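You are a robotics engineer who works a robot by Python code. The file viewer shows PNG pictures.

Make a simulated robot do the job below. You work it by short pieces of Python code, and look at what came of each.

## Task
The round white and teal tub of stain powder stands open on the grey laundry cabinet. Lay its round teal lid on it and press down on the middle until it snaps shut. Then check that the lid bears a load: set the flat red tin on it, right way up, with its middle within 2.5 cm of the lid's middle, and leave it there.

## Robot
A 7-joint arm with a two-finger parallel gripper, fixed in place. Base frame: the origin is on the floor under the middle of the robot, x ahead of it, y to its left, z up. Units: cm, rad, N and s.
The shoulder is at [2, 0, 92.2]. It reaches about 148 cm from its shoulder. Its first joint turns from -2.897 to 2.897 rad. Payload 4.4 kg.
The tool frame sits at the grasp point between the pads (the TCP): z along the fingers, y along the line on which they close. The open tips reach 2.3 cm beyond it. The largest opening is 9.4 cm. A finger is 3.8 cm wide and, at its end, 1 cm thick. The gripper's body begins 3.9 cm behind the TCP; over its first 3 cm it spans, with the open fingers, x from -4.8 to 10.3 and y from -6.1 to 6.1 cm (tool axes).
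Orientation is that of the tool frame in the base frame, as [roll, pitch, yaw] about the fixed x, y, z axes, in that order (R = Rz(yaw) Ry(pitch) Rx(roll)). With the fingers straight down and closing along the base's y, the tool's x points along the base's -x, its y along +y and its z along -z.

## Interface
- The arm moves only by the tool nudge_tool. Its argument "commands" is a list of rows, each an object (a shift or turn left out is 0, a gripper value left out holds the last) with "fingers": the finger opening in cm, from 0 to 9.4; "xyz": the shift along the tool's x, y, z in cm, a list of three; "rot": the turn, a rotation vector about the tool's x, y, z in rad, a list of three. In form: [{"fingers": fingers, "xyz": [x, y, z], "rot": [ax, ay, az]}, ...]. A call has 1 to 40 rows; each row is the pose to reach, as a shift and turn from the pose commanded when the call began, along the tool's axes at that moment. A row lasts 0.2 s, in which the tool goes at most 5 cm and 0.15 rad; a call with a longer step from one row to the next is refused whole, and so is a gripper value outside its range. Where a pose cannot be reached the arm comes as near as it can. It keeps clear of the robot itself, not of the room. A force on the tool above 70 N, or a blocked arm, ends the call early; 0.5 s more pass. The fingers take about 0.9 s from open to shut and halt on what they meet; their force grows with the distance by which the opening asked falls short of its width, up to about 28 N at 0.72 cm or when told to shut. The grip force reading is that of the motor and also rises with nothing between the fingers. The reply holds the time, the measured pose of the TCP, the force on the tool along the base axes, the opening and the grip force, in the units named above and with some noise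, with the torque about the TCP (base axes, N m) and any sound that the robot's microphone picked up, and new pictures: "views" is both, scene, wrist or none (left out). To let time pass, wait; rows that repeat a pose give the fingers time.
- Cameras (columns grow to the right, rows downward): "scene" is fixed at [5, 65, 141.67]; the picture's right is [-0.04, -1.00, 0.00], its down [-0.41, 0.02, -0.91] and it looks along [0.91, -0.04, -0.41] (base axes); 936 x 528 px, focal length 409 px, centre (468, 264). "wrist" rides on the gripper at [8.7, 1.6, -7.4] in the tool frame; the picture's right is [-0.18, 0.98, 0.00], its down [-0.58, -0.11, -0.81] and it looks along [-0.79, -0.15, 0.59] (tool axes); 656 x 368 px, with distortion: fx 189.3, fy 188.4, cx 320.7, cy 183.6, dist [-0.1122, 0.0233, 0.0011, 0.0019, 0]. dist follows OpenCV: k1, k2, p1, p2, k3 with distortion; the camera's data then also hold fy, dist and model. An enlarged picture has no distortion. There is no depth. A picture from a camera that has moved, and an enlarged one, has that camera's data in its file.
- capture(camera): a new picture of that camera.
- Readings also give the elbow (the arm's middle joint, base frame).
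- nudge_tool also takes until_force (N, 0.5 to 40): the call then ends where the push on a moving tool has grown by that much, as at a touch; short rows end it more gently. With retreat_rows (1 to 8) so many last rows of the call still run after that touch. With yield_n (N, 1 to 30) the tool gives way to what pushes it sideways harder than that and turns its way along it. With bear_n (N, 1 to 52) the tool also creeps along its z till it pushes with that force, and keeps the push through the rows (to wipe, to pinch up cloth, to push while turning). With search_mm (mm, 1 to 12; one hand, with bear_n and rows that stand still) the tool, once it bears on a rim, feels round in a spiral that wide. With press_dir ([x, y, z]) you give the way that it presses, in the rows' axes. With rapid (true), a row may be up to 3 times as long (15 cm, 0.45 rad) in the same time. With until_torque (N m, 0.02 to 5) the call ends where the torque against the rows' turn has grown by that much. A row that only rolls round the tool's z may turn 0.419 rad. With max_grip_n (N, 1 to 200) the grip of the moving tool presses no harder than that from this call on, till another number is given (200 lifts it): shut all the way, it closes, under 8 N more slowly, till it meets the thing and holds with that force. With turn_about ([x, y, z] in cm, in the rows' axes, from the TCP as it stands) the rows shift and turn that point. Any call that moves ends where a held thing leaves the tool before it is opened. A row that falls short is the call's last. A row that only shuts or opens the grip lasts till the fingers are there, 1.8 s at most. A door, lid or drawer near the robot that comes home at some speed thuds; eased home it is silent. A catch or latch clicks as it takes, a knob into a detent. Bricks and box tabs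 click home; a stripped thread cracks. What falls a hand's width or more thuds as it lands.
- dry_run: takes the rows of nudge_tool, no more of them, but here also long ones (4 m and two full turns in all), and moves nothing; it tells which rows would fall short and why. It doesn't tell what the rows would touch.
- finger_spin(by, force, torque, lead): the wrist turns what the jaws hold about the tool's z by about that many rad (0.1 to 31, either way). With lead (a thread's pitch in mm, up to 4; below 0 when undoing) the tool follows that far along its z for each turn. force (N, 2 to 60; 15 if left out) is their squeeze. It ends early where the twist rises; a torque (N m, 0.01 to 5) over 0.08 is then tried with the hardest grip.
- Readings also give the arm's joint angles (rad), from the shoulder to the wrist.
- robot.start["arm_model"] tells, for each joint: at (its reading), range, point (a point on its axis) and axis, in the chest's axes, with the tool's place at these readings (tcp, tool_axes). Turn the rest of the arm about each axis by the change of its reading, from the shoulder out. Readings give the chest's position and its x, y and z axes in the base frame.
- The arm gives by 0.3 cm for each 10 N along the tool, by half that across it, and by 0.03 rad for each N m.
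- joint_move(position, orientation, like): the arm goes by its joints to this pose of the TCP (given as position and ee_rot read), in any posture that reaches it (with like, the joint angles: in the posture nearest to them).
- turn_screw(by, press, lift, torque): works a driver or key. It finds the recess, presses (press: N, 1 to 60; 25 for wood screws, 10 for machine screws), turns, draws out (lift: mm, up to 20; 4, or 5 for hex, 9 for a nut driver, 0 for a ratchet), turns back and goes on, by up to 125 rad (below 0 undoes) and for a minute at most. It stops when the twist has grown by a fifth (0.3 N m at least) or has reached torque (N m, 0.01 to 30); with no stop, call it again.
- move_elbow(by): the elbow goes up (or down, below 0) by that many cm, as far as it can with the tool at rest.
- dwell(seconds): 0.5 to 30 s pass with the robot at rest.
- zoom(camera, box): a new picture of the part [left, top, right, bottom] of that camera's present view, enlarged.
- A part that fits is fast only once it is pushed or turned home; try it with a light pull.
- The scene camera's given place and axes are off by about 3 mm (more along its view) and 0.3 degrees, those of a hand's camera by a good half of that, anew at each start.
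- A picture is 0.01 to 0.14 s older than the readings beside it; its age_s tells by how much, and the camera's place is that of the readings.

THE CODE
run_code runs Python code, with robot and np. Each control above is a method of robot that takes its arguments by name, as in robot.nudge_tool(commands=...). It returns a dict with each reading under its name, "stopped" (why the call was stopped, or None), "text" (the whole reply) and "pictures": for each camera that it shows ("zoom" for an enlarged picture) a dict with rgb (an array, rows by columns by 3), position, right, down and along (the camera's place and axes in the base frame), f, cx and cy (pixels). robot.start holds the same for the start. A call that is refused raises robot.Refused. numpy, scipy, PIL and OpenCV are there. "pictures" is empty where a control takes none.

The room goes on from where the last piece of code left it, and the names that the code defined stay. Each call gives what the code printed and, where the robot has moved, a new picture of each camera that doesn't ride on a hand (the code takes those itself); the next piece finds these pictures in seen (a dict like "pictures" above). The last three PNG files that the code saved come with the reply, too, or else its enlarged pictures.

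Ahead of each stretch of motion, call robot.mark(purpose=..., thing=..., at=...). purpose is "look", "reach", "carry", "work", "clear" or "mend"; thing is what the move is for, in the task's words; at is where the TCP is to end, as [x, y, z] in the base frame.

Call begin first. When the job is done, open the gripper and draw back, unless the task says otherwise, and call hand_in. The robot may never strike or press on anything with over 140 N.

Request:
begin()

```text
The code runs in /workdir/runs/start0.
time_s: 0.0
position: [67.74, 10.92, 112.23]
ee_rot: [-3.141, 0.0, 3.141]
force: [0.3, -0.9, -0.1]
ft_torque: [-0.02, 0.0, -0.04]
gripper_width: 9.4
grasp_force: 0.1
joint angles: [-0.164, -0.033, 0.243, 1.906, 0.0, 1.026, 0.162]
elbow: [12.67, 1.86, 158.1]
chest position: [0.08, -0.01, 92.26]
chest axes: [[1.0, 0.0, 0.0], [0.0, 1.0, 0.0], [0.0, 0.0, 1.0]]
at 0 s; pictures: scene
```

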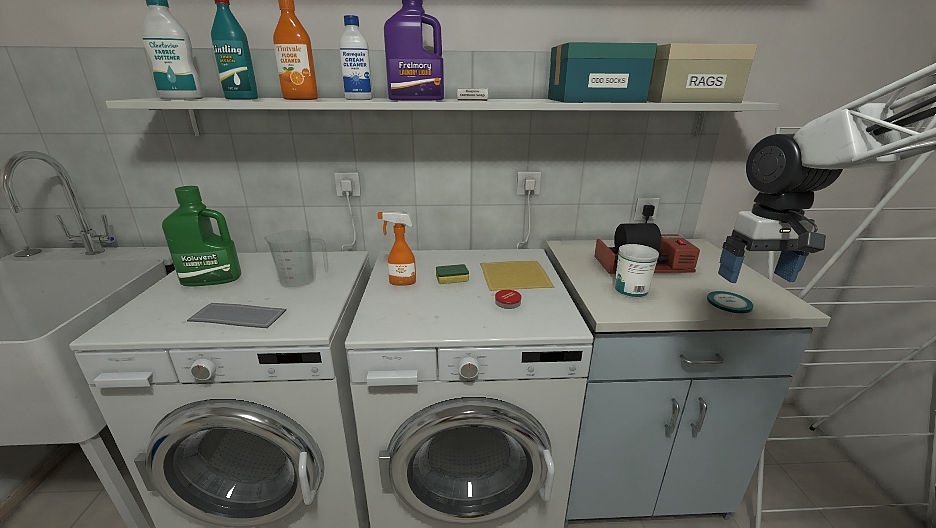

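```python
from PIL import Image
print(robot.start.keys())
print(robot.start['arm_model'])
for k,v in robot.start['pictures'].items():
    print(k,{a:b for a,b in v.items() if a!='rgb'})
z=robot.zoom(camera='scene',box=[580,200,780,330]); 
def save(p,n): Image.fromarray(np.asarray(p['rgb']).astype(np.uint8)).save(n)
save(z['pictures']['zoom'],'z1.png'); print({a:b for a,b in z['pictures']['zoom'].items() if a!='rgb'}, z['pictures']['zoom']['rgb'].shape)
z2=robot.zoom(camera='scene',box=[470,270,550,325]); save(z2['pictures']['zoom'],'z2.png')
w=robot.capture(camera='wrist'); w0=w['pictures']['wrist']; save(w0,'w0.png'); print({a:b for a,b in w0.items() if a!='rgb'})
```

```text
dict_keys(['stopped', 'text', 'time_s', 'position', 'ee_rot', 'force', 'ft_torque', 'gripper_width', 'grasp_force', 'joint angles', 'elbow', 'chest position', 'chest axes', 'pictures', 'arm_model'])
{'at': [-0.16336, -0.03281, 0.24243, 1.9052, 0.0, 1.02643, 0.16319], 'range': [[-2.86234, 2.86234], [-1.46608, 2.05949], [-0.45379, 1.65806], [0.03491, 2.56563], [-2.86234, 2.86234], [-2.00713, 2.00713], [-3.00197, 3.00197]], 'point': [[2.0, 0.0, -22.19], [2.0, 0.0, 0.0], [0.91, -0.18, 33.78], [12.57, 1.74, 65.82], [31.93, 4.93, 59.68], [67.75, 10.84, 37.71], [67.75, 10.84, 30.71]], 'axis': [[0.0, 0.0, -1.0], [-0.1626, 0.9867, 0.0], [-0.1626, 0.9867, 0.0], [-0.1626, 0.9867, 0.0], [0.8442, 0.1391, -0.5176], [-0.1626, 0.9867, 0.0], [0.0003, 0.0001, -1.0]], 'slides': [False, False, False, False, False, False, False], 'tcp': [67.76, 10.84, 20.01], 'tool_axes': [[-1.0, -0.0002, -0.0003], [-0.0002, 1.0, 0.0001], [0.0003, 0.0001, -1.0]]}
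scene {'position': array([  5.  ,  65.  , 141.67]), 'right': array([-0.0434, -0.9991,  0.    ]), 'down': array([-0.4106,  0.0178, -0.9116]), 'along': array([ 0.9108, -0.0395, -0.411 ]), 'f': 408.7, 'cx': 468.0, 'cy': 264.0, 'age_s': 0.084}
wrist {'position': array([ 59.04,  12.64, 119.72]), 'right': array([ 0.1842,  0.9829, -0.0016]), 'down': array([ 0.5825, -0.1078,  0.8056]), 'along': array([ 0.7916, -0.1492, -0.5925]), 'f': 189.3, 'cx': 320.7, 'cy': 183.6, 'fy': 188.4, 'dist': array([-0.1122,  0.0233,  0.0011,  0.0019,  0.    ]), 'model': 'radial', 'age_s': 0.09}
{'position': array([  5.  ,  65.  , 141.67]), 'right': array([-0.0434, -0.9991,  0.    ]), 'down': array([-0.4106,  0.0178, -0.9116]), 'along': array([ 0.9108, -0.0395, -0.411 ]), 'f': 1660.0, 'cx': -393.0, 'cy': 259.9, 'age_s': 0.084} (528, 936, 3)
{'position': array([ 59.04,  12.64, 119.72]), 'right': array([ 0.1842,  0.9829, -0.0016]), 'down': array([ 0.5825, -0.1078,  0.8056]), 'along': array([ 0.7916, -0.1492, -0.5925]), 'f': 189.3, 'cx': 320.7, 'cy': 183.6, 'fy': 188.4, 'dist': array([-0.1122,  0.0233,  0.0011,  0.0019,  0.    ]), 'model': 'radial', 'age_s': 0.09}
at 0 s; pictures: z1.png, z2.png, w0.png
```

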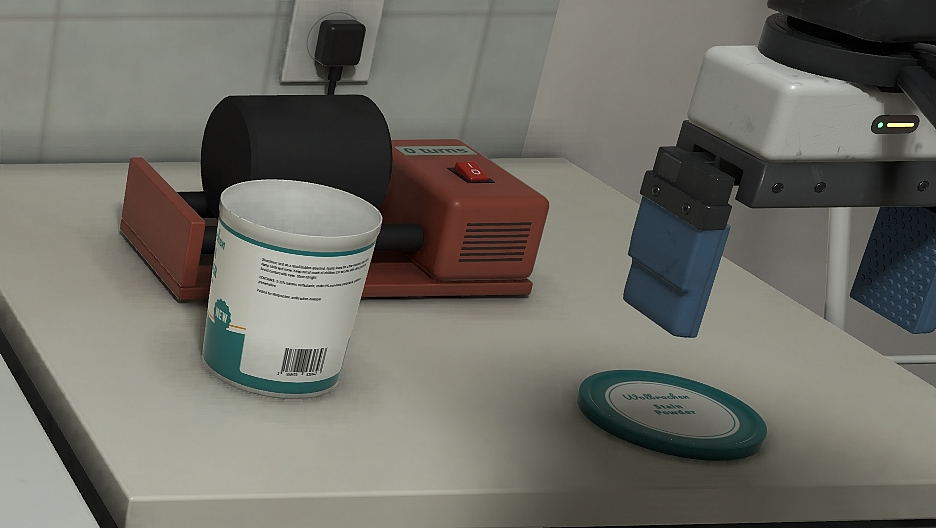

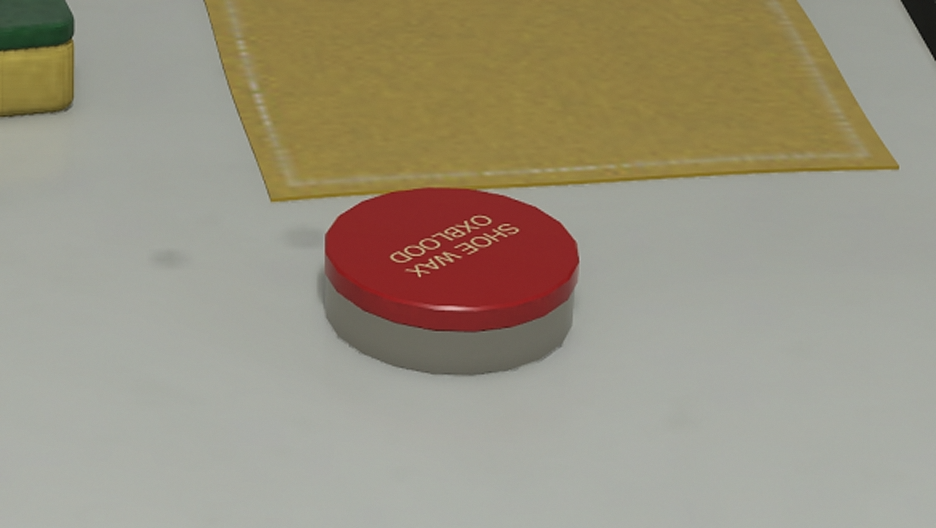

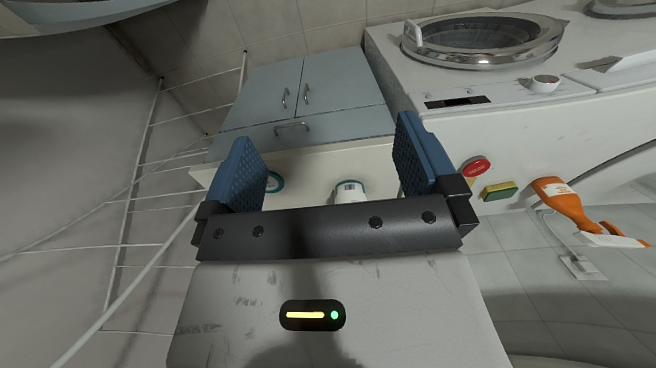

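```python
import cv2
sc=robot.start['pictures']['scene']
def zoom(cam,box,n=None):
    p=robot.zoom(camera=cam,box=box)['pictures']['zoom']
    if n: save(p,n)
    return p
def info(p): return {a:b for a,b in p.items() if a!='rgb'}
zl=zoom('scene',[695,280,765,322],'zl.png')
zt=zoom('scene',[590,238,690,302],'zt.png')
zw=zoom('wrist',[170,80,530,260],'zw.png')
print(info(zl),info(zt),info(zw),zw['rgb'].shape)
```

```text
{'position': array([  5.  ,  65.  , 141.67]), 'right': array([-0.0434, -0.9991,  0.    ]), 'down': array([-0.4106,  0.0178, -0.9116]), 'along': array([ 0.9108, -0.0395, -0.411 ]), 'f': 5138.1, 'cx': -2825.7, 'cy': -201.1, 'age_s': 0.084} {'position': array([  5.  ,  65.  , 141.67]), 'right': array([-0.0434, -0.9991,  0.    ]), 'down': array([-0.4106,  0.0178, -0.9116]), 'along': array([ 0.9108, -0.0395, -0.411 ]), 'f': 3371.9, 'cx': -951.0, 'cy': 214.5, 'age_s': 0.084} {'position': array([ 59.04,  12.64, 119.72]), 'right': array([ 0.1842,  0.9829, -0.0016]), 'down': array([ 0.5825, -0.1078,  0.8056]), 'along': array([ 0.7916, -0.1492, -0.5925]), 'f': 304.4, 'cx': 271.2, 'cy': 212.9, 'age_s': 0.09} (373, 656, 3)
at 0 s; pictures: zl.png, zt.png, zw.png
```

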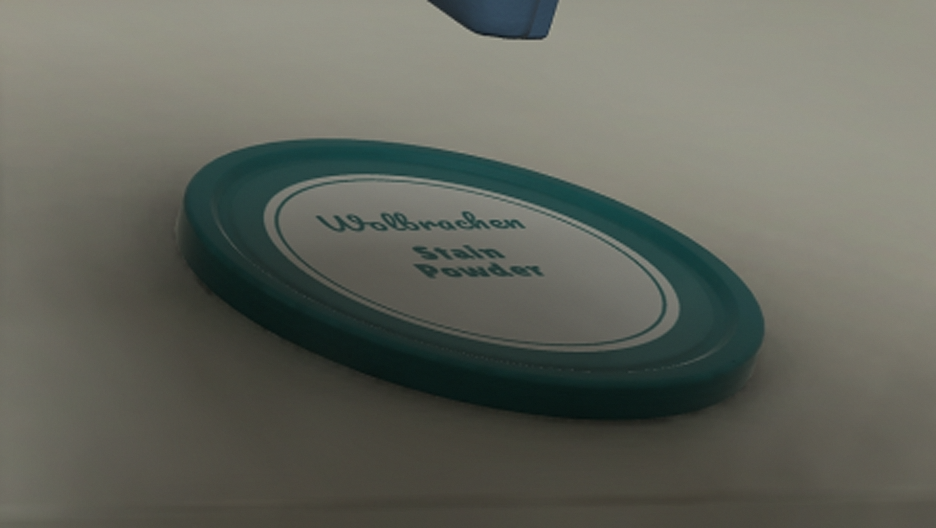

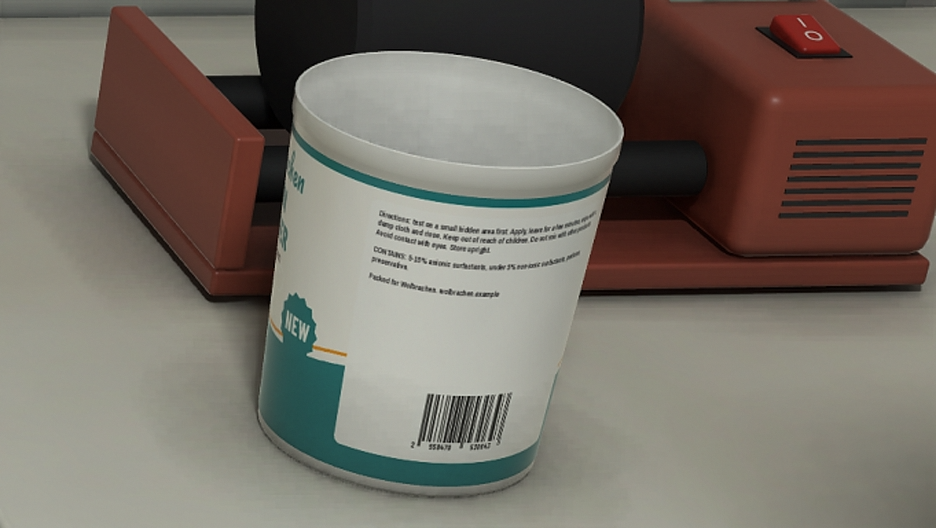

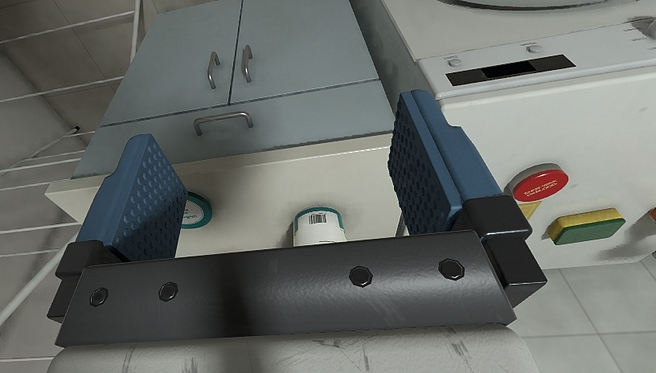

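```python
def ray(p,u,v):
    if 'dist' in p:
        K=np.array([[p['f'],0,p['cx']],[0,p['fy'],p['cy']],[0,0,1.]])
        x,y=cv2.undistortPointsIter(np.array([[[u,v]]],float),K,np.array(p['dist']),None,None,(3,100,1e-9))[0,0]
    else: x=(u-p['cx'])/p['f']; y=(v-p['cy'])/p.get('fy',p['f'])
    d=np.array(p['along'])+x*np.array(p['right'])+y*np.array(p['down'])
    return np.array(p['position'],float), d/np.linalg.norm(d)
def tri(*rs):
    A=np.zeros((3,3));b=np.zeros(3)
    for o,d in rs:
        M=np.eye(3)-np.outer(d,d);A+=M;b+=M@o
    X=np.linalg.solve(A,b)
    return X.round(2),[round(float(np.linalg.norm(np.cross(X-o,d))),2) for o,d in rs]
def onz(p,u,v,z):
    o,d=ray(p,u,v); return o+d*(z-o[2])/d[2]
def proj(p,X):
    X=np.atleast_2d(X)-np.array(p['position'])
    z=X@p['along'];x=X@p['right']/z;y=X@p['down']/z
    if 'dist' in p:
        k1,k2,p1,p2,k3=p['dist'];r2=x*x+y*y;s=1+k1*r2+k2*r2**2+k3*r2**3
        x,y=x*s+2*p1*x*y+p2*(r2+2*x*x), y*s+p1*(r2+2*y*y)+2*p2*x*y
    return np.stack([p['cx']+p['f']*x,p['cy']+p.get('fy',p['f'])*y],-1)
z1=z['pictures']['zoom'];zr=z2['pictures']['zoom']
print('barcode',tri(ray(zt,465,420),ray(zw,317.5,218.5)))
print('tin',tri(ray(zr,452,247),ray(zw,541,185)))
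print('corner',tri(ray(sc,830,318.5),ray(zw,47,194)))
za=zoom('wrist',[320,165,380,215],'za.png')
zb=zoom('wrist',[245,160,305,205],'zb.png')
zc=zoom('scene',[570,290,850,400],'zc.png')
```

```text
barcode (array([104.33,  12.55,  88.23]), [0.02, 0.02])
tin (array([104.39,  49.38,  86.54]), [0.34, 0.34])
corner (array([ 93.45, -35.09,  84.11]), [0.27, 0.27])
at 0 s; pictures: za.png, zb.png, zc.png
```

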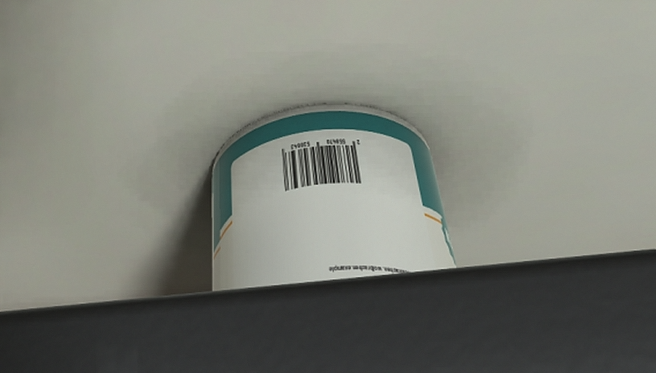

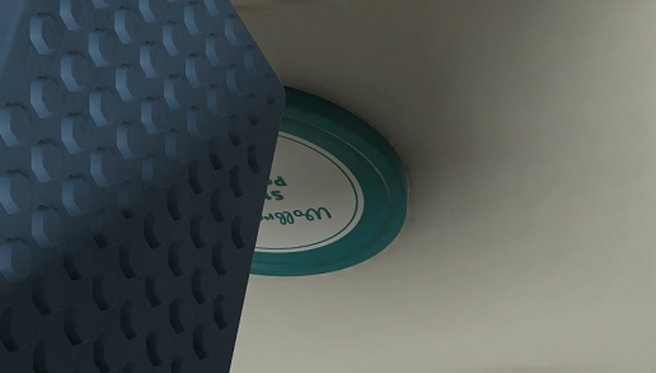

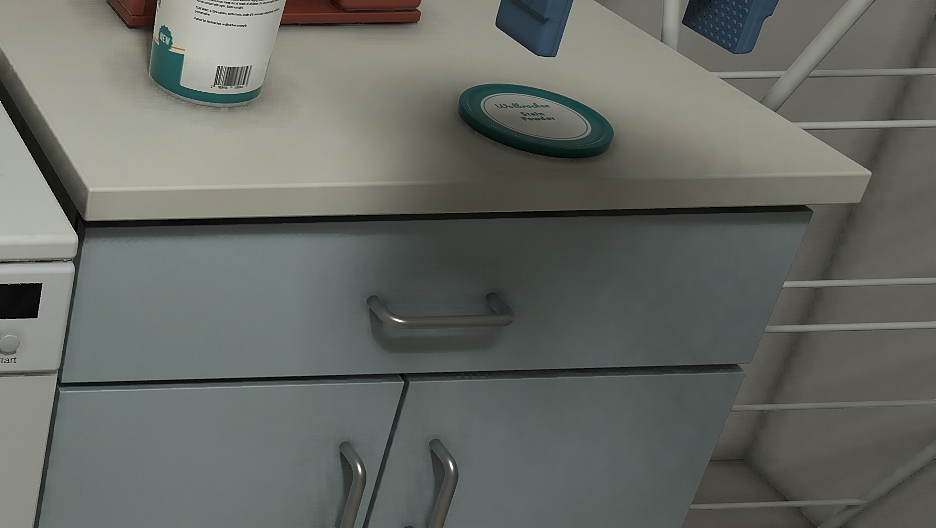

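```python
from scipy.optimize import least_squares
def circ(p,pts,z):
    P=np.array([onz(p,u,v,z)[:2] for u,v in pts])
    A=np.c_[2*P,np.ones(len(P))];s=np.linalg.lstsq(A,(P**2).sum(1),rcond=None)[0]
    r=np.sqrt(s[2]+s[0]**2+s[1]**2)
    return s[:2].round(2),round(2*r,2),(np.linalg.norm(P-s[:2],axis=1)-r).round(2)
print('W',tri(ray(zl,318,218),ray(zb,331,216)))
print('bar tl',tri(ray(zt,428,394),ray(za,361,183)),tri(ray(zt,512,394),ray(za,285.5,191)))
print('digit',tri(ray(zt,413,446),ray(za,358,142)))
lab=[(263,213),(300,182),(380,173),(500,192),(600,231),(680,305),(650,342),(570,352),(450,333),(330,281)]
for zz in (85,85.5,86,86.5):
    print(zz,'label',circ(zl,lab,zz))
    print(zz,'lid',circ(zl,[(184,205),(230,155),(330,138),(480,157),(620,200),(730,270),(765,330)],zz))
for zz in (84.5,85,85.5):
    print(zz,'tub bottom',circ(zt,[(258,418),(290,458),(350,483),(440,496),(500,489),(532,470)],zz))
    print('edge',onz(zc,90,189,zz),onz(zc,871,172,zz), onz(zc,480,181,zz))
for zz in (95,96,97,98):
    print(zz,'tub top',circ(zt,[(295,90),(325,60),(400,51),(500,62),(580,88),(624,130),(590,160),(510,167),(420,158),(340,131)],zz))
for zz in (86.5,87,87.5):
    print(zz,'tin',circ(zr,[(325,240),(360,201),(440,187),(520,200),(578,250),(540,296),(460,309),(380,294)],zz))
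```

```text
W (array([103.87, -10.52,  85.21]), [0.05, 0.05])
bar tl (array([104.41,  13.97,  89.22]), [0.01, 0.01]) (array([104.48,  11.04,  89.16]), [0.02, 0.02])
digit (array([104.59,  14.06,  87.14]), [0.01, 0.01])
85 label (array([102.33, -13.08]), np.float64(8.02), array([ 0.07,  0.03,  0.05,  0.01, -0.1 , -0.02,  0.05,  0.08,  0.02,
       -0.19]))
85 lid (array([102.46, -13.11]), np.float64(11.18), array([ 0.03, -0.07,  0.04, -0.01,  0.06, -0.08,  0.03]))
85.5 label (array([101.47, -12.39]), np.float64(7.94), array([ 0.07,  0.03,  0.05,  0.01, -0.1 , -0.02,  0.05,  0.08,  0.02,
       -0.19]))
85.5 lid (array([101.6 , -12.42]), np.float64(11.08), array([ 0.03, -0.07,  0.04, -0.01,  0.06, -0.08,  0.03]))
86 label (array([100.61, -11.7 ]), np.float64(7.87), array([ 0.07,  0.03,  0.04,  0.01, -0.1 , -0.02,  0.05,  0.08,  0.02,
       -0.18]))
86 lid (array([100.74, -11.74]), np.float64(10.98), array([ 0.03, -0.07,  0.04, -0.01,  0.06, -0.08,  0.03]))
86.5 label (array([ 99.76, -11.02]), np.float64(7.8), array([ 0.07,  0.03,  0.04,  0.  , -0.09, -0.02,  0.05,  0.08,  0.02,
       -0.18]))
86.5 lid (array([ 99.88, -11.05]), np.float64(10.89), array([ 0.03, -0.07,  0.04, -0.01,  0.06, -0.07,  0.03]))
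84.5 tub bottom (array([110.43,  11.86]), np.float64(9.44), array([-0.04,  0.06,  0.01, -0.05, -0.02,  0.04]))
edge [93.47925528 27.83414385 84.5       ] [ 93.24799064 -34.5539102   84.5       ] [93.29555511 -2.94782248 84.5       ]
85 tub bottom (array([109.51,  12.33]), np.float64(9.36), array([-0.04,  0.06,  0.01, -0.05, -0.02,  0.04]))
edge [92.70542937 28.1591907  85.        ] [ 92.47618732 -33.68322706  85.        ] [92.52333581 -2.35356131 85.        ]
85.5 tub bottom (array([108.59,  12.79]), np.float64(9.27), array([-0.04,  0.06,  0.01, -0.05, -0.02,  0.04]))
edge [91.93160345 28.48423754 85.5       ] [ 91.70438401 -32.81254392  85.5       ] [91.75111651 -1.75930014 85.5       ]
95 tub top (array([115.68,   9.13]), np.float64(11.09), array([ 0.01,  0.06, -0.01, -0.04, -0.01,  0.03,  0.06, -0.08,  0.04,
       -0.05]))
96 tub top (array([113.31,  10.33]), np.float64(10.85), array([ 0.01,  0.06, -0.01, -0.04, -0.01,  0.03,  0.06, -0.08,  0.04,
       -0.05]))
97 tub top (array([110.94,  11.53]), np.float64(10.62), array([ 0.01,  0.06, -0.01, -0.04, -0.01,  0.03,  0.05, -0.07,  0.04,
       -0.05]))
98 tub top (array([108.57,  12.72]), np.float64(10.38), array([ 0.01,  0.05, -0.01, -0.04, -0.01,  0.03,  0.05, -0.07,  0.04,
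       -0.05]))
86.5 tin (array([105.22,  49.36]), np.float64(7.38), array([-0.01,  0.04, -0.01, -0.02, -0.01,  0.03,  0.01, -0.04]))
87 tin (array([104.31,  49.5 ]), np.float64(7.32), array([-0.01,  0.04, -0.01, -0.02, -0.01,  0.03,  0.01, -0.04]))
87.5 tin (array([103.4 ,  49.64]), np.float64(7.25), array([-0.01,  0.04, -0.01, -0.02, -0.01,  0.03,  0.01, -0.04]))
at 0 s; pictures: none, as the robot has not moved
```

```python
from scipy.spatial.transform import Rotation as Rot, Slerp
from scipy.interpolate import CubicSpline, PchipInterpolator
print('machine',onz(z1,180,303,84.6),onz(z1,530,297,84.6))
print('handle',tri(ray(zc,390,321),ray(zw,243,114)),tri(ray(zc,508,319),ray(zw,197,121)))
print('top lower edge',tri(ray(zc,861,202),ray(zw,50,182)))
print(w['text'])
for i in range(3):
    r=robot.capture(camera='wrist'); print(r.get('position'),r.get('ee_rot'),r['pictures']['wrist']['position'],r['pictures']['wrist']['along'])
zf=zoom('scene',[700,190,840,290],'zf.png')
```

```text
machine [121.21723738  14.59465324  84.6       ] [121.09066801 -13.66797794  84.6       ]
handle (array([92.6 ,  1.25, 71.36]), [0.44, 0.44]) (array([91.57, -7.48, 72.32]), [0.17, 0.17])
top lower edge (array([ 92.18, -34.05,  82.48]), [0.36, 0.36])
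taken
None None [ 59.04  12.64 119.72] [ 0.7916 -0.1492 -0.5925]
None None [ 59.04  12.64 119.72] [ 0.7916 -0.1492 -0.5925]
None None [ 59.04  12.64 119.72] [ 0.7916 -0.1492 -0.5925]
at 0 s; pictures: zf.png
```

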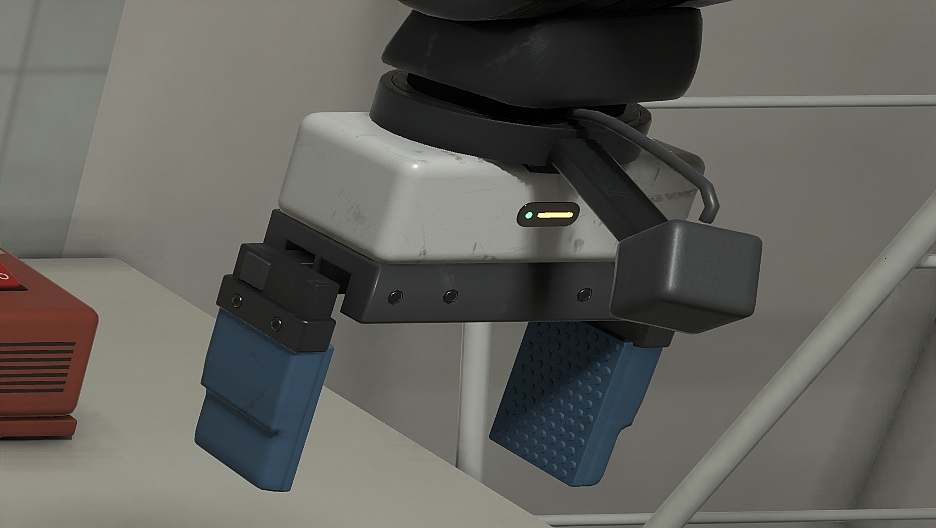

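```python
print(proj(zf,np.array([[67.74-1.9,10.92+4.7,109.93],[67.74+1.9,10.92+5.7,109.93],[67.74+1.9,10.92-4.7,109.93],[67.74-1.9,10.92-4.7,109.93]])))
RD=np.diag([-1.,1,-1])
class S: pass
st=S(); st.p=np.array([67.75,10.88,112.25]); st.R=RD.copy(); st.g=9.4; st.last=robot.start
def Rz(a): return Rot.from_rotvec([0,0,a]).as_matrix()
def Ry(a): return Rot.from_rotvec([0,a,0]).as_matrix()
def Rx(a): return Rot.from_rotvec([a,0,0]).as_matrix()
def meas(r): return np.array(r['position'],float),Rot.from_euler('xyz',r['ee_rot']).as_matrix()
def plan(wps,v=4.0,w=0.12,g=None,nmin=3,ease=True):
    """smooth path through waypoints [(p,R)], returns list of (p,R,g)"""
    P=[st.p]+[np.array(a,float) for a,b in wps]; Rs=[st.R]
    for a,b in wps: Rs.append(Rs[-1] if b is None else b)
    rr=Rot.from_matrix(np.array(Rs))
    d=[max(np.linalg.norm(P[i+1]-P[i])/v,(rr[i].inv()*rr[i+1]).magnitude()/w,1e-3) for i in range(len(wps))]
    t=np.r_[0,np.cumsum(d)]
    fp=PchipInterpolator(t,np.array(P)); fr=Slerp(t,rr)
    n=max(nmin,int(np.ceil(t[-1]+(2 if ease else 0))))
    while True:
        sp=np.ones(n)
        if ease:
            k=np.arange(n); sp=np.minimum(1,np.minimum((k+1)/3,(n-k)/3))
        s=np.clip(np.cumsum(sp)/sp.sum()*t[-1],0,t[-1])
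        pp=np.vstack([P[0],fp(s)])
        if np.linalg.norm(np.diff(pp,axis=0),axis=1).max()<4.9: break
        n+=1
    gs=[None]*n if g is None else [g]*n
    return [(fp(x),fr(x).as_matrix(),gg) for x,gg in zip(s,gs)]
def rows(path):
    out=[]
    for p,R,g in path:
        row={'xyz':(st.R.T@(p-st.p)).tolist(),'rot':Rot.from_matrix(st.R.T@R).as_rotvec().tolist()}
        if g is not None: row['fingers']=float(g)
        out.append(row)
    return out
def show(r):
    print(r['text'])
def run(path,**kw):
    r=robot.nudge_tool(commands=rows(path),**kw); st.last=r
    if r['stopped'] or 'bear_n' in kw or 'yield_n' in kw: st.p,st.R=meas(r)
    else: st.p,st.R=np.array(path[-1][0]),path[-1][1]
    show(r); mp,mR=meas(r); print('cmd',st.p.round(2),'err',(mp-st.p).round(2),Rot.from_matrix(mR@st.R.T).as_rotvec().round(3))
    return r
path=plan([([97,-11,98],RD)],g=6.0)
print(robot.dry_run(commands=rows(path))['text'])
robot.mark(purpose='reach',thing='round teal lid',at=[97,-11,98])
r=run(path,views='wrist'); w1=r['pictures']['wrist']; save(w1,'w1.png')
c=proj(w1,[102.4,-13.1,85.3])[0]; print(c)
zl1=zoom('wrist',[c[0]-80,c[1]-50,c[0]+80,c[1]+50],'zl1.png')
```

```text
[[304.58675149 484.9265921 ]
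 [204.23741401 435.47435131]
 [498.90309525 429.84562979]
 [583.41604713 479.33090447]]
every row is in reach
time_s: 2.9
position: [97.13, -10.89, 98.47]
ee_rot: [-3.141, 0.0, 3.141]
force: [0.0, 0.1, -1.0]
ft_torque: [0.01, 0.01, -0.01]
gripper_width: 5.99
grasp_force: 0.2
joint angles: [0.115, 0.456, 0.244, 1.436, 0.0, 1.007, -0.115]
elbow: [42.38, -4.61, 145.49]
joints allow a turn about the tool's z of: [3.142, -2.793]
chest position: [0.08, -0.01, 92.26]
chest axes: [[1.0, -0.0001, 0.0], [0.0001, 1.0, 0.0], [0.0, 0.0, 1.0]]
cmd [ 97. -11.  98.] err [0.13 0.11 0.47] [-0.001  0.    -0.001]
[311.19458183 121.4503258 ]
at 3 s; pictures: scene, w1.png, zl1.png
```

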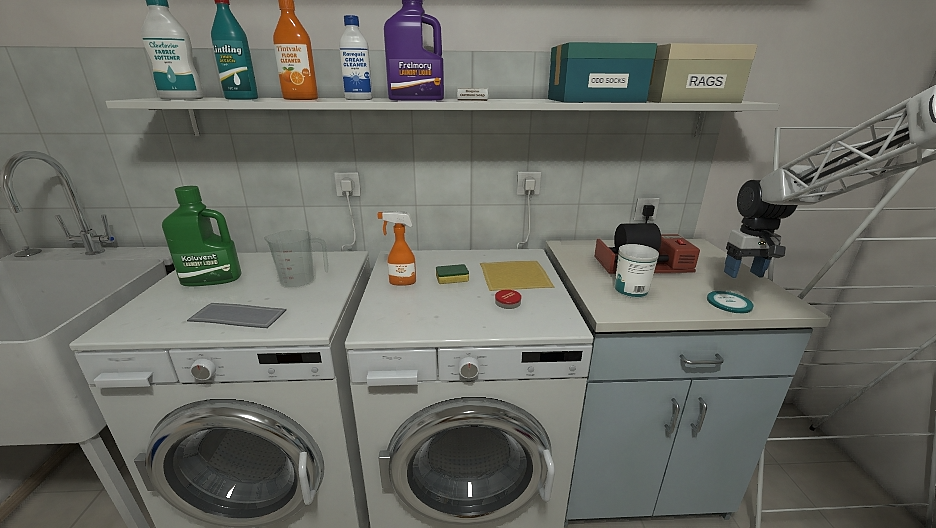

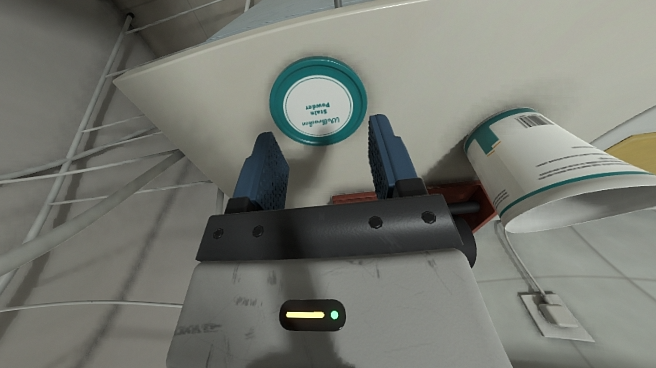

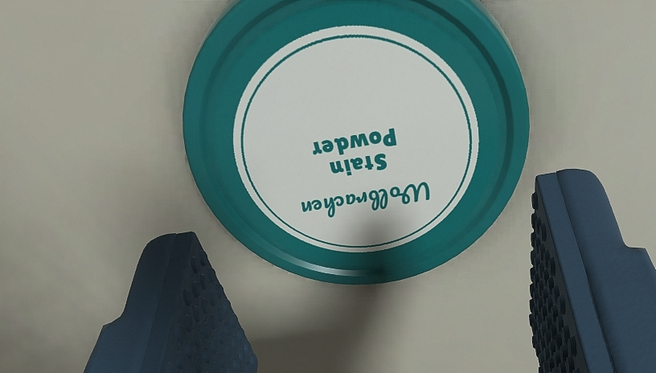

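```python
print(info(w1)); print(info(zl1))
zl1=zoom('wrist',[238,48,398,152],'zl1.png')
zt1=zoom('wrist',[450,95,656,245],'zt1.png')
zls=zoom('scene',[695,280,765,322],'zls.png')
print(info(zl1),info(zt1))
```

```text
{'position': array([ 88.34,  -9.24, 105.96]), 'right': array([0.1849, 0.9827, 0.0015]), 'down': array([ 0.5827, -0.1108,  0.8051]), 'along': array([ 0.7914, -0.148 , -0.5932]), 'f': 189.3, 'cx': 320.7, 'cy': 183.6, 'fy': 188.4, 'dist': array([-0.1122,  0.0233,  0.0011,  0.0019,  0.    ]), 'model': 'radial', 'age_s': 0.092}
{'position': array([ 88.34,  -9.24, 105.96]), 'right': array([0.1849, 0.9827, 0.0015]), 'down': array([ 0.5827, -0.1108,  0.8051]), 'along': array([ 0.7914, -0.148 , -0.5932]), 'f': 649.1, 'cx': 365.4, 'cy': 414.7, 'age_s': 0.092}
{'position': array([ 88.34,  -9.24, 105.96]), 'right': array([0.1849, 0.9827, 0.0015]), 'down': array([ 0.5827, -0.1108,  0.8051]), 'along': array([ 0.7914, -0.148 , -0.5932]), 'f': 605.5, 'cx': 339.2, 'cy': 475.0, 'age_s': 0.092} {'position': array([ 88.34,  -9.24, 105.96]), 'right': array([0.1849, 0.9827, 0.0015]), 'down': array([ 0.5827, -0.1108,  0.8051]), 'along': array([ 0.7914, -0.148 , -0.5932]), 'f': 408.0, 'cx': -174.4, 'cy': 221.7, 'age_s': 0.092}
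at 3 s; pictures: zl1.png, zt1.png, zls.png
```

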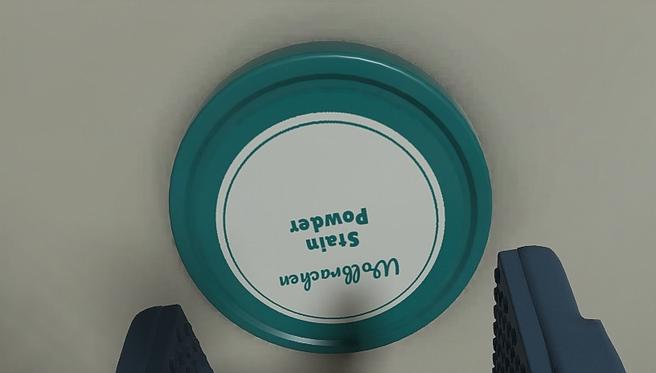

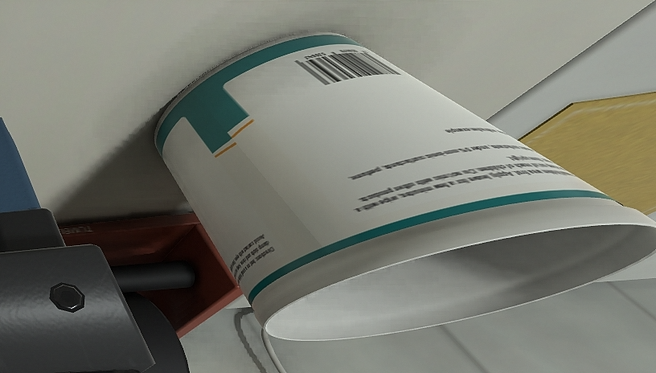

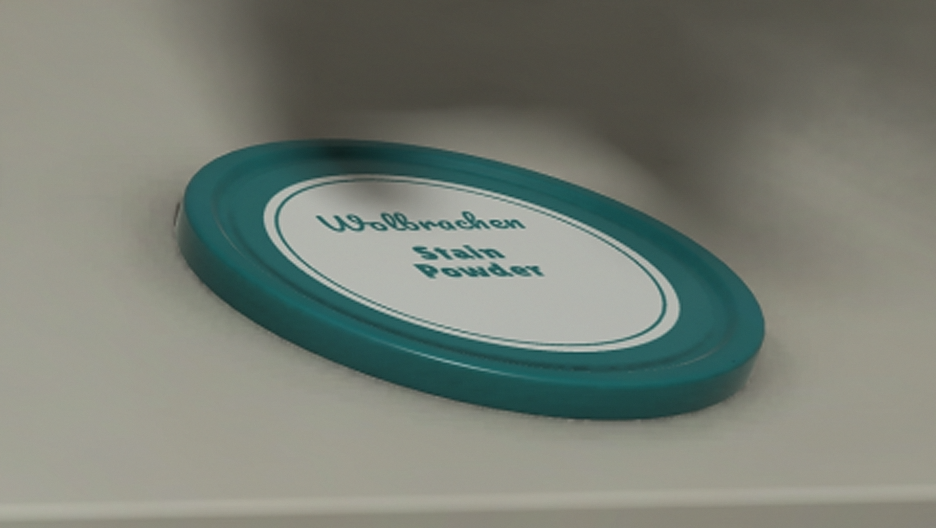

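```python
print('W',tri(ray(zls,318,218),ray(zl1,399,271)),tri(ray(zb,331,216),ray(zl1,399,271)))
print('r',tri(ray(zls,543,268),ray(zl1,290,229)))
print('bar',tri(ray(zt,512,394),ray(zt1,324,85)),tri(ray(za,285.5,191),ray(zt1,324,85)))
def teal(p):
    a=cv2.GaussianBlur(np.asarray(p['rgb']).astype(np.float32),(0,0),1.0)
    return ((a[...,1]-a[...,0])/(a[...,1]+a[...,0]+1)>0.16)
def contours(p):
    m=teal(p).astype(np.uint8)
    cs,h=cv2.findContours(m,cv2.RETR_LIST,cv2.CHAIN_APPROX_NONE)
    cs=sorted(cs,key=cv2.contourArea,reverse=True)
    return [c[:,0,:].astype(float) for c in cs[:4]]
for nm,p in (('s',zls),('w',zl1)):
    cs=contours(p); im=np.asarray(p['rgb']).astype(np.uint8).copy()
    for c in cs[:2]:
        for u,v in c.astype(int): im[v,u]=(255,0,0)
    Image.fromarray(im).save('c_'+nm+'.png')
    for zz in (85.5,86,86.5):
        a=circ(p,cs[1][::10],zz); print(nm,zz,a[0],a[1],a[2].std())
zk=zoom('wrist',[90,0,330,120],'zk.png')
```

```text
W (array([102.58,  -9.53,  85.96]), [0.05, 0.05]) (array([102.03,  -9.57,  86.62]), [0.04, 0.04])
r (array([100.16, -13.16,  85.94]), [0.09, 0.09])
bar (array([103.88,  11.41,  89.55]), [0.09, 0.09]) (array([103.66,  11.09,  89.82]), [0.07, 0.07])
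s 85.5 [101.46 -12.32] 8.03 0.025532598384162032
s 86 [100.6  -11.63] 7.95 0.025532598384162032
s 86.5 [ 99.74 -10.95] 7.88 0.025073718472230867
w 85.5 [100.79 -11.89] 8.4 0.01221087909010597
w 86 [100.48 -11.83] 8.2 0.011741740958036144
w 86.5 [100.18 -11.76] 7.99 0.011741740958036144
at 3 s; pictures: c_s.png, c_w.png, zk.png
```

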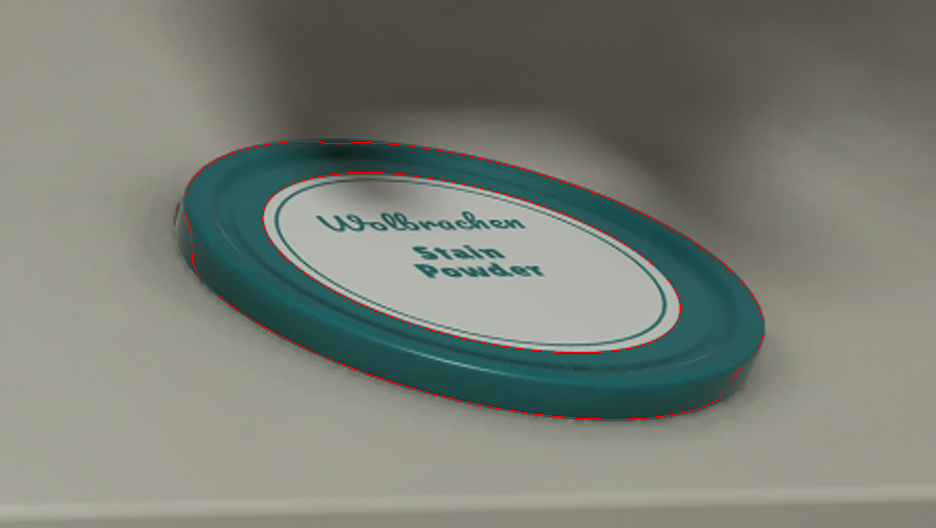

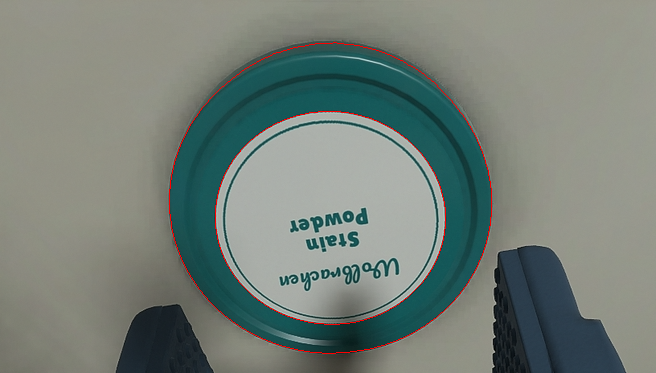

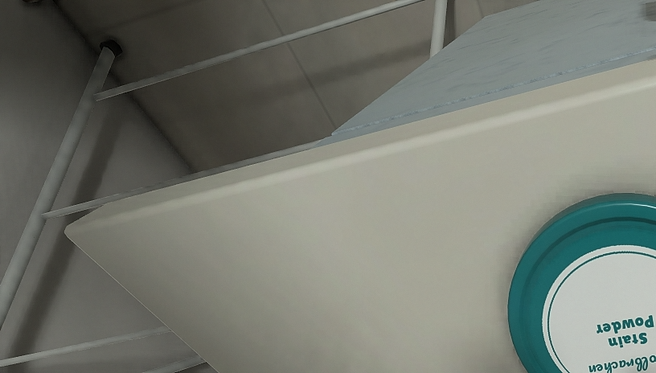

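```python
zf1=zoom('scene',[715,235,795,285],'zf1.png')
print(proj(zf1,np.array([[97.1-1.9,-10.89+3,96.17],[97.1+1.9,-10.89+4,96.17],[97.1+1.9,-10.89-3,96.17],[97.1-1.9,-10.89-3,96.17]])))
def crop(p,box,n,s=4):
    im=Image.fromarray(np.asarray(p['rgb']).astype(np.uint8)).crop(box); im.resize((im.width*s,im.height*s),Image.BICUBIC).save(n)
crop(zf,(180,380,640,510),'cr.png',3)
zwf=zoom('wrist',[190,95,490,265],'zwf.png')
print(proj(zwf,np.array([[97.06-1.9,-10.89+3,96.17],[97.06+1.9,-10.89+3,96.17],[97.06+1.9,-10.89-3,96.17],[97.06-1.9,-10.89-3,96.17]])))
```

```text
[[304.39157669 437.02070883]
 [165.95912193 370.71555807]
 [439.90333477 365.54379452]
 [546.70181438 432.28906074]]
[[370.32085417  58.17120105]
 [370.30769493 146.43928243]
 [217.83901423 165.96343666]
 [179.29716434  89.22295239]]
at 3 s; pictures: zf1.png, cr.png, zwf.png
```

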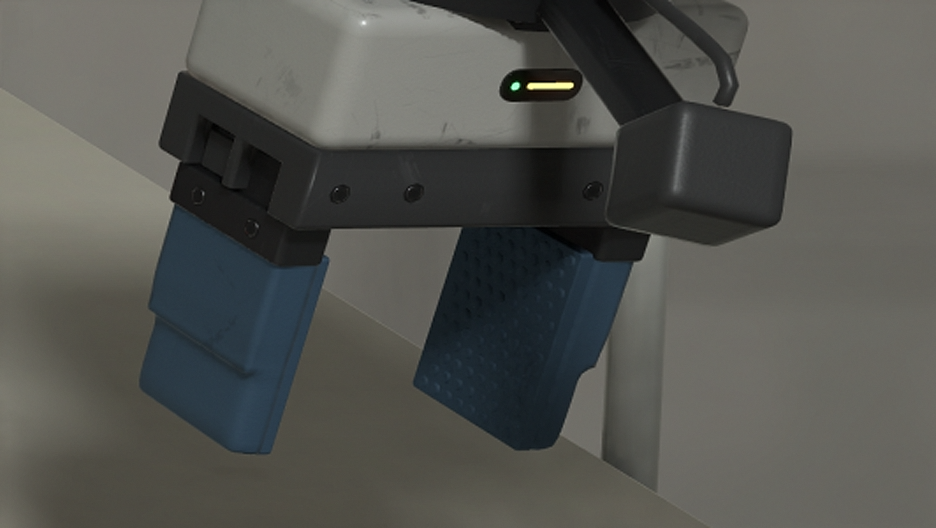

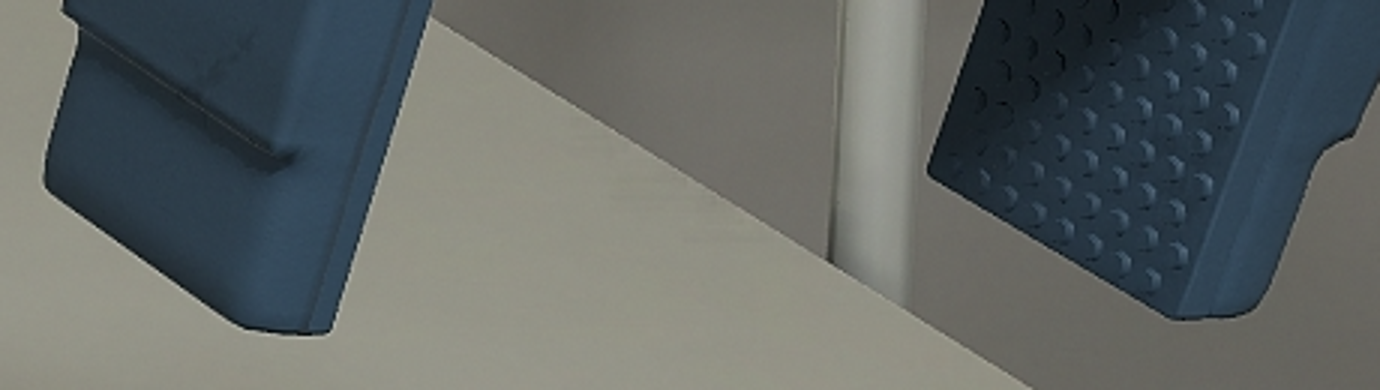

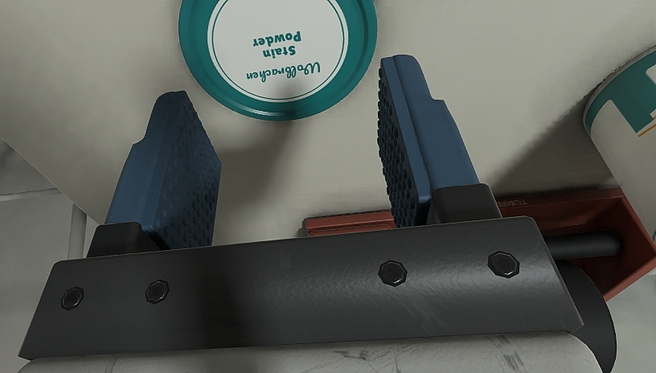

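```python
def corr(p,x):
    """x: 6 values: shift (cam axes), rotvec (cam axes)"""
    q=dict(p); M=np.array([p['right'],p['down'],p['along']],float).T
    q['position']=np.array(p['position'])+M@x[:3]; M=M@Rot.from_rotvec(x[3:]).as_matrix()
    q['right'],q['down'],q['along']=M.T; return q
def onz_many(p,uv,z):
    uv=np.asarray(uv,float)
    if 'dist' in p: return np.array([onz(p,u,v,z) for u,v in uv])
    d=np.array(p['along'])+np.outer((uv[:,0]-p['cx'])/p['f'],p['right'])+np.outer((uv[:,1]-p['cy'])/p['f'],p['down'])
    o=np.array(p['position']); return o+d*((z-o[2])/d[:,2])[:,None]
TH=np.linspace(0,2*np.pi,361)
def ring(c,r,R=np.eye(3)): return np.array(c)+r*np.c_[np.cos(TH),np.sin(TH),0*TH]@R.T
def cres(p,uv,c,r,R=np.eye(3)):
    q=proj(p,ring(c,r,R)); uv=np.asarray(uv,float)
    i=np.argmin(((uv[:,None]-((q[:-1]+q[1:])/2)[None])**2).sum(-1),1)
    t=q[i+1]-q[i]; t/=np.linalg.norm(t,axis=1)[:,None]; e=uv-q[i]
    return t[:,0]*e[:,1]-t[:,1]*e[:,0]
labs=contours(zls)[1][::60]; labw=contours(zl1)[1][::40]
labb=[(365,202),(350,165),(315,140),(285,131),(355,228),(320,247),(280,253)]
rim_s=[(294,90),(325,60),(400,51),(500,62),(580,88),(624,130),(590,160),(510,168),(420,159),(340,132)]
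rim_w=[(264,326),(285,304),(330,281),(400,256),(480,236),(560,224),(620,223),(640,266),(580,292),(500,314),(400,335),(320,341),(280,338)]
bot_s=[(258,418),(290,458),(350,483),(440,496),(500,489),(532,470)]
bot_w=[(155,135),(175,101),(220,66),(270,42),(320,32)]
bot_a=[(214,160),(250,121),(320,103),(385,111),(420,133)]
pts=[[(zls,318,218),(zb,331,216),(zl1,399,271)],
     [(zls,543,268),(zl1,290,229)],
     [(zt,428,394),(za,361,183),(zt1,401,73)],
     [(zt,512,394),(za,285.5,191),(zt1,324,85)],
     [(zc,871,172),(zw,47,194),(zk,65,231)]]
p0=np.array([67.75,10.9,112.27-2.3]); p1=np.array([97.08,-10.87,98.5-2.3])
known=[(zf,290.3,491,p0+[-1.9,4.78,0]),(zf,489.3,437.3,p0+[1.9,-4.78,0]),(zf,571.7,486.7,p0+[-1.9,-4.78,0]),
       (zf1,272,453,p1+[-1.9,3.08,0]),(zf1,414,384,p1+[1.9,-3.08,0]),(zf1,519,450,p1+[-1.9,-3.08,0]),
       (zwf,381,57,p1+[-1.9,3.08,0]),(zwf,220,163,p1+[1.9,-3.08,0]),(zwf,185,91,p1+[-1.9,-3.08,0])]
iss=lambda p: p['position'][2]>140
def res(x):
    C=lambda p: corr(p,x[:6] if iss(p) else x[6:12])
    out=[x[:3]/[.3,.3,.5],x[3:6]/.005,x[6:9]/.18,x[9:12]/.003]
    sg=lambda p: max(1.5,p['f']*(0.0004 if iss(p) else 0.002))
    L=x[12:16];T=x[16:20];B=x[20:22]
    for p,uv in ((zls,labs),(zl1,labw),(zb,labb)): out.append(cres(C(p),uv,L[:3],L[3])/sg(p)*0.6)
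    for p,uv in ((zt,rim_s),(zt1,rim_w)): out.append(cres(C(p),uv,T[:3],T[3])/sg(p)*0.6)
    for p,uv in ((zt,bot_s),(zt1,bot_w),(za,bot_a)): out.append(cres(C(p),uv,[T[0],T[1],B[0]],B[1])/sg(p)*0.6)
    for k,ob in enumerate(pts):
        for p,u,v in ob: out.append((proj(C(p),x[22+3*k:25+3*k])[0]-[u,v])/sg(p)/1.3)
    for p,u,v,X in known:
        d=np.linalg.norm(X-p['position']); out.append((proj(C(p),X)[0]-[u,v])/(p['f']*0.08/d))
    return np.concatenate(out)
x0=np.r_[np.zeros(12),100.3,-11.8,86.4,4,109,12,97.8,5.2,85.3,4.6,np.concatenate([tri(*[ray(*o) for o in ob])[0] for ob in pts])]
sol=least_squares(res,x0,x_scale='jac'); X=sol.x; sd=np.sqrt(np.diag(np.linalg.inv(sol.jac.T@sol.jac)))
np.set_printoptions(suppress=True,precision=3,linewidth=150)
print(sol.cost,len(sol.fun)); print(X[:6],X[6:12]); print('label',X[12:16],sd[12:16]); print('rim',X[16:20],sd[16:20]); print('bottom',X[20:22],sd[20:22]); print(X[22:].reshape(-1,3))
XS,XW=X[:6].copy(),X[6:12].copy()
C=lambda p: corr(p,XS if iss(p) else XW)
zt_=X[20]
print('edge',onz(C(zc),90,189,zt_),onz(C(zc),871,172,zt_),onz(C(zk),560,102,zt_),onz(C(zk),300,171,zt_),onz(C(zls),480,499,zt_))
low_s=[(200,281),(260,326),(350,366),(450,397),(550,416),(640,420),(720,401)]
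for zz in (85.3,85.5,85.7,85.9): print(zz,circ(C(zls),low_s,zz)[:2], np.linalg.norm(onz_many(C(zls),low_s,zz)[:,:2]-X[12:14],axis=1))
up_s=[(184,205),(230,155),(330,138),(480,157),(620,200),(730,270),(765,330)]
for zz in (86.3,86.5,86.7,86.9): print(zz,np.linalg.norm(onz_many(C(zls),up_s,zz)[:,:2]-X[12:14],axis=1), circ(C(zl1),[(169,205),(190,281),(250,336),(330,353),(420,326),(480,258),(492,205)],zz)[:2])
```

```text
16.3000593936727 135
[-0.009  0.097  0.254  0.001  0.006 -0.006] [-0.157  0.065 -0.06  -0.002 -0.    -0.003]
label [100.08  -11.922  86.762   3.967] [0.074 0.055 0.07  0.023]
rim [108.064  12.373  98.493   5.249] [0.106 0.081 0.084 0.038]
bottom [86.092  4.59 ] [0.119 0.067]
[[102.008  -9.736  86.785]
 [ 99.606 -13.269  86.811]
 [103.536  13.772  89.979]
 [103.589  10.879  89.942]
 [ 91.737 -33.577  86.139]]
edge [91.36  28.1   86.092] [ 91.701 -33.545  86.092] [ 91.679 -12.535  86.092] [ 91.747 -22.641  86.092] [91.536 -6.804 86.092]
85.3 (array([101.4 , -12.95]), np.float64(11.25)) [4.923 4.433 4.    3.923 4.158 4.555 5.114]
85.5 (array([101.05, -12.67]), np.float64(11.21)) [5.055 4.717 4.393 4.342 4.516 4.794 5.163]
85.7 (array([100.71, -12.39]), np.float64(11.17)) [5.218 5.021 4.79  4.761 4.885 5.059 5.248]
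85.9 (array([100.37, -12.11]), np.float64(11.13)) [5.411 5.342 5.192 5.181 5.262 5.344 5.366]
86.3 [5.453 6.026 6.59  6.771 6.757 6.174 5.683] (array([100.38, -12.05]), np.float64(11.32))
86.5 [5.448 5.768 6.186 6.305 6.321 5.874 5.573] (array([100.26, -12.03]), np.float64(11.2))
86.7 [5.478 5.535 5.79  5.838 5.889 5.594 5.497] (array([100.13, -12.  ]), np.float64(11.09))
86.9 [5.545 5.332 5.405 5.372 5.464 5.339 5.457] (array([100.01, -11.97]), np.float64(10.97))
at 3 s; pictures: none, as the robot has not moved
```

```python
st.p=np.array([97.08,-10.88,98.48])
path=plan([([105.5,-11.9,93.5],RD),([107.7,-11.95,89.6],RD)],v=3.0)
robot.mark(purpose='reach',thing='round teal lid',at=[107.7,-11.95,88.6])
r=run(path,views='wrist'); w2=r['pictures']['wrist']; save(w2,'w2.png')
zs2=zoom('scene',[680,255,780,325],'zs2.png')
zw2=zoom('wrist',[190,0,470,200],'zw2.png')
```

```text
time_s: 4.7
position: [107.52, -12.12, 89.13]
ee_rot: [-3.141, 0.0, 3.141]
force: [-0.3, -0.5, -0.6]
ft_torque: [0.0, 0.02, 0.02]
gripper_width: 5.99
grasp_force: 0.0
joint angles: [0.115, 0.677, 0.227, 1.223, 0.0, 1.014, -0.115]
elbow: [52.24, -5.74, 135.79]
joints allow a turn about the tool's z of: [2.967, -2.793]
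chest position: [0.08, -0.01, 92.26]
chest axes: [[1.0, 0.0, 0.0], [0.0, 1.0, 0.0], [0.0, 0.0, 1.0]]
cmd [107.7  -11.95  89.6 ] err [-0.18 -0.17 -0.47] [-0.001  0.    -0.001]
at 5 s; pictures: scene, w2.png, zs2.png, zw2.png
```

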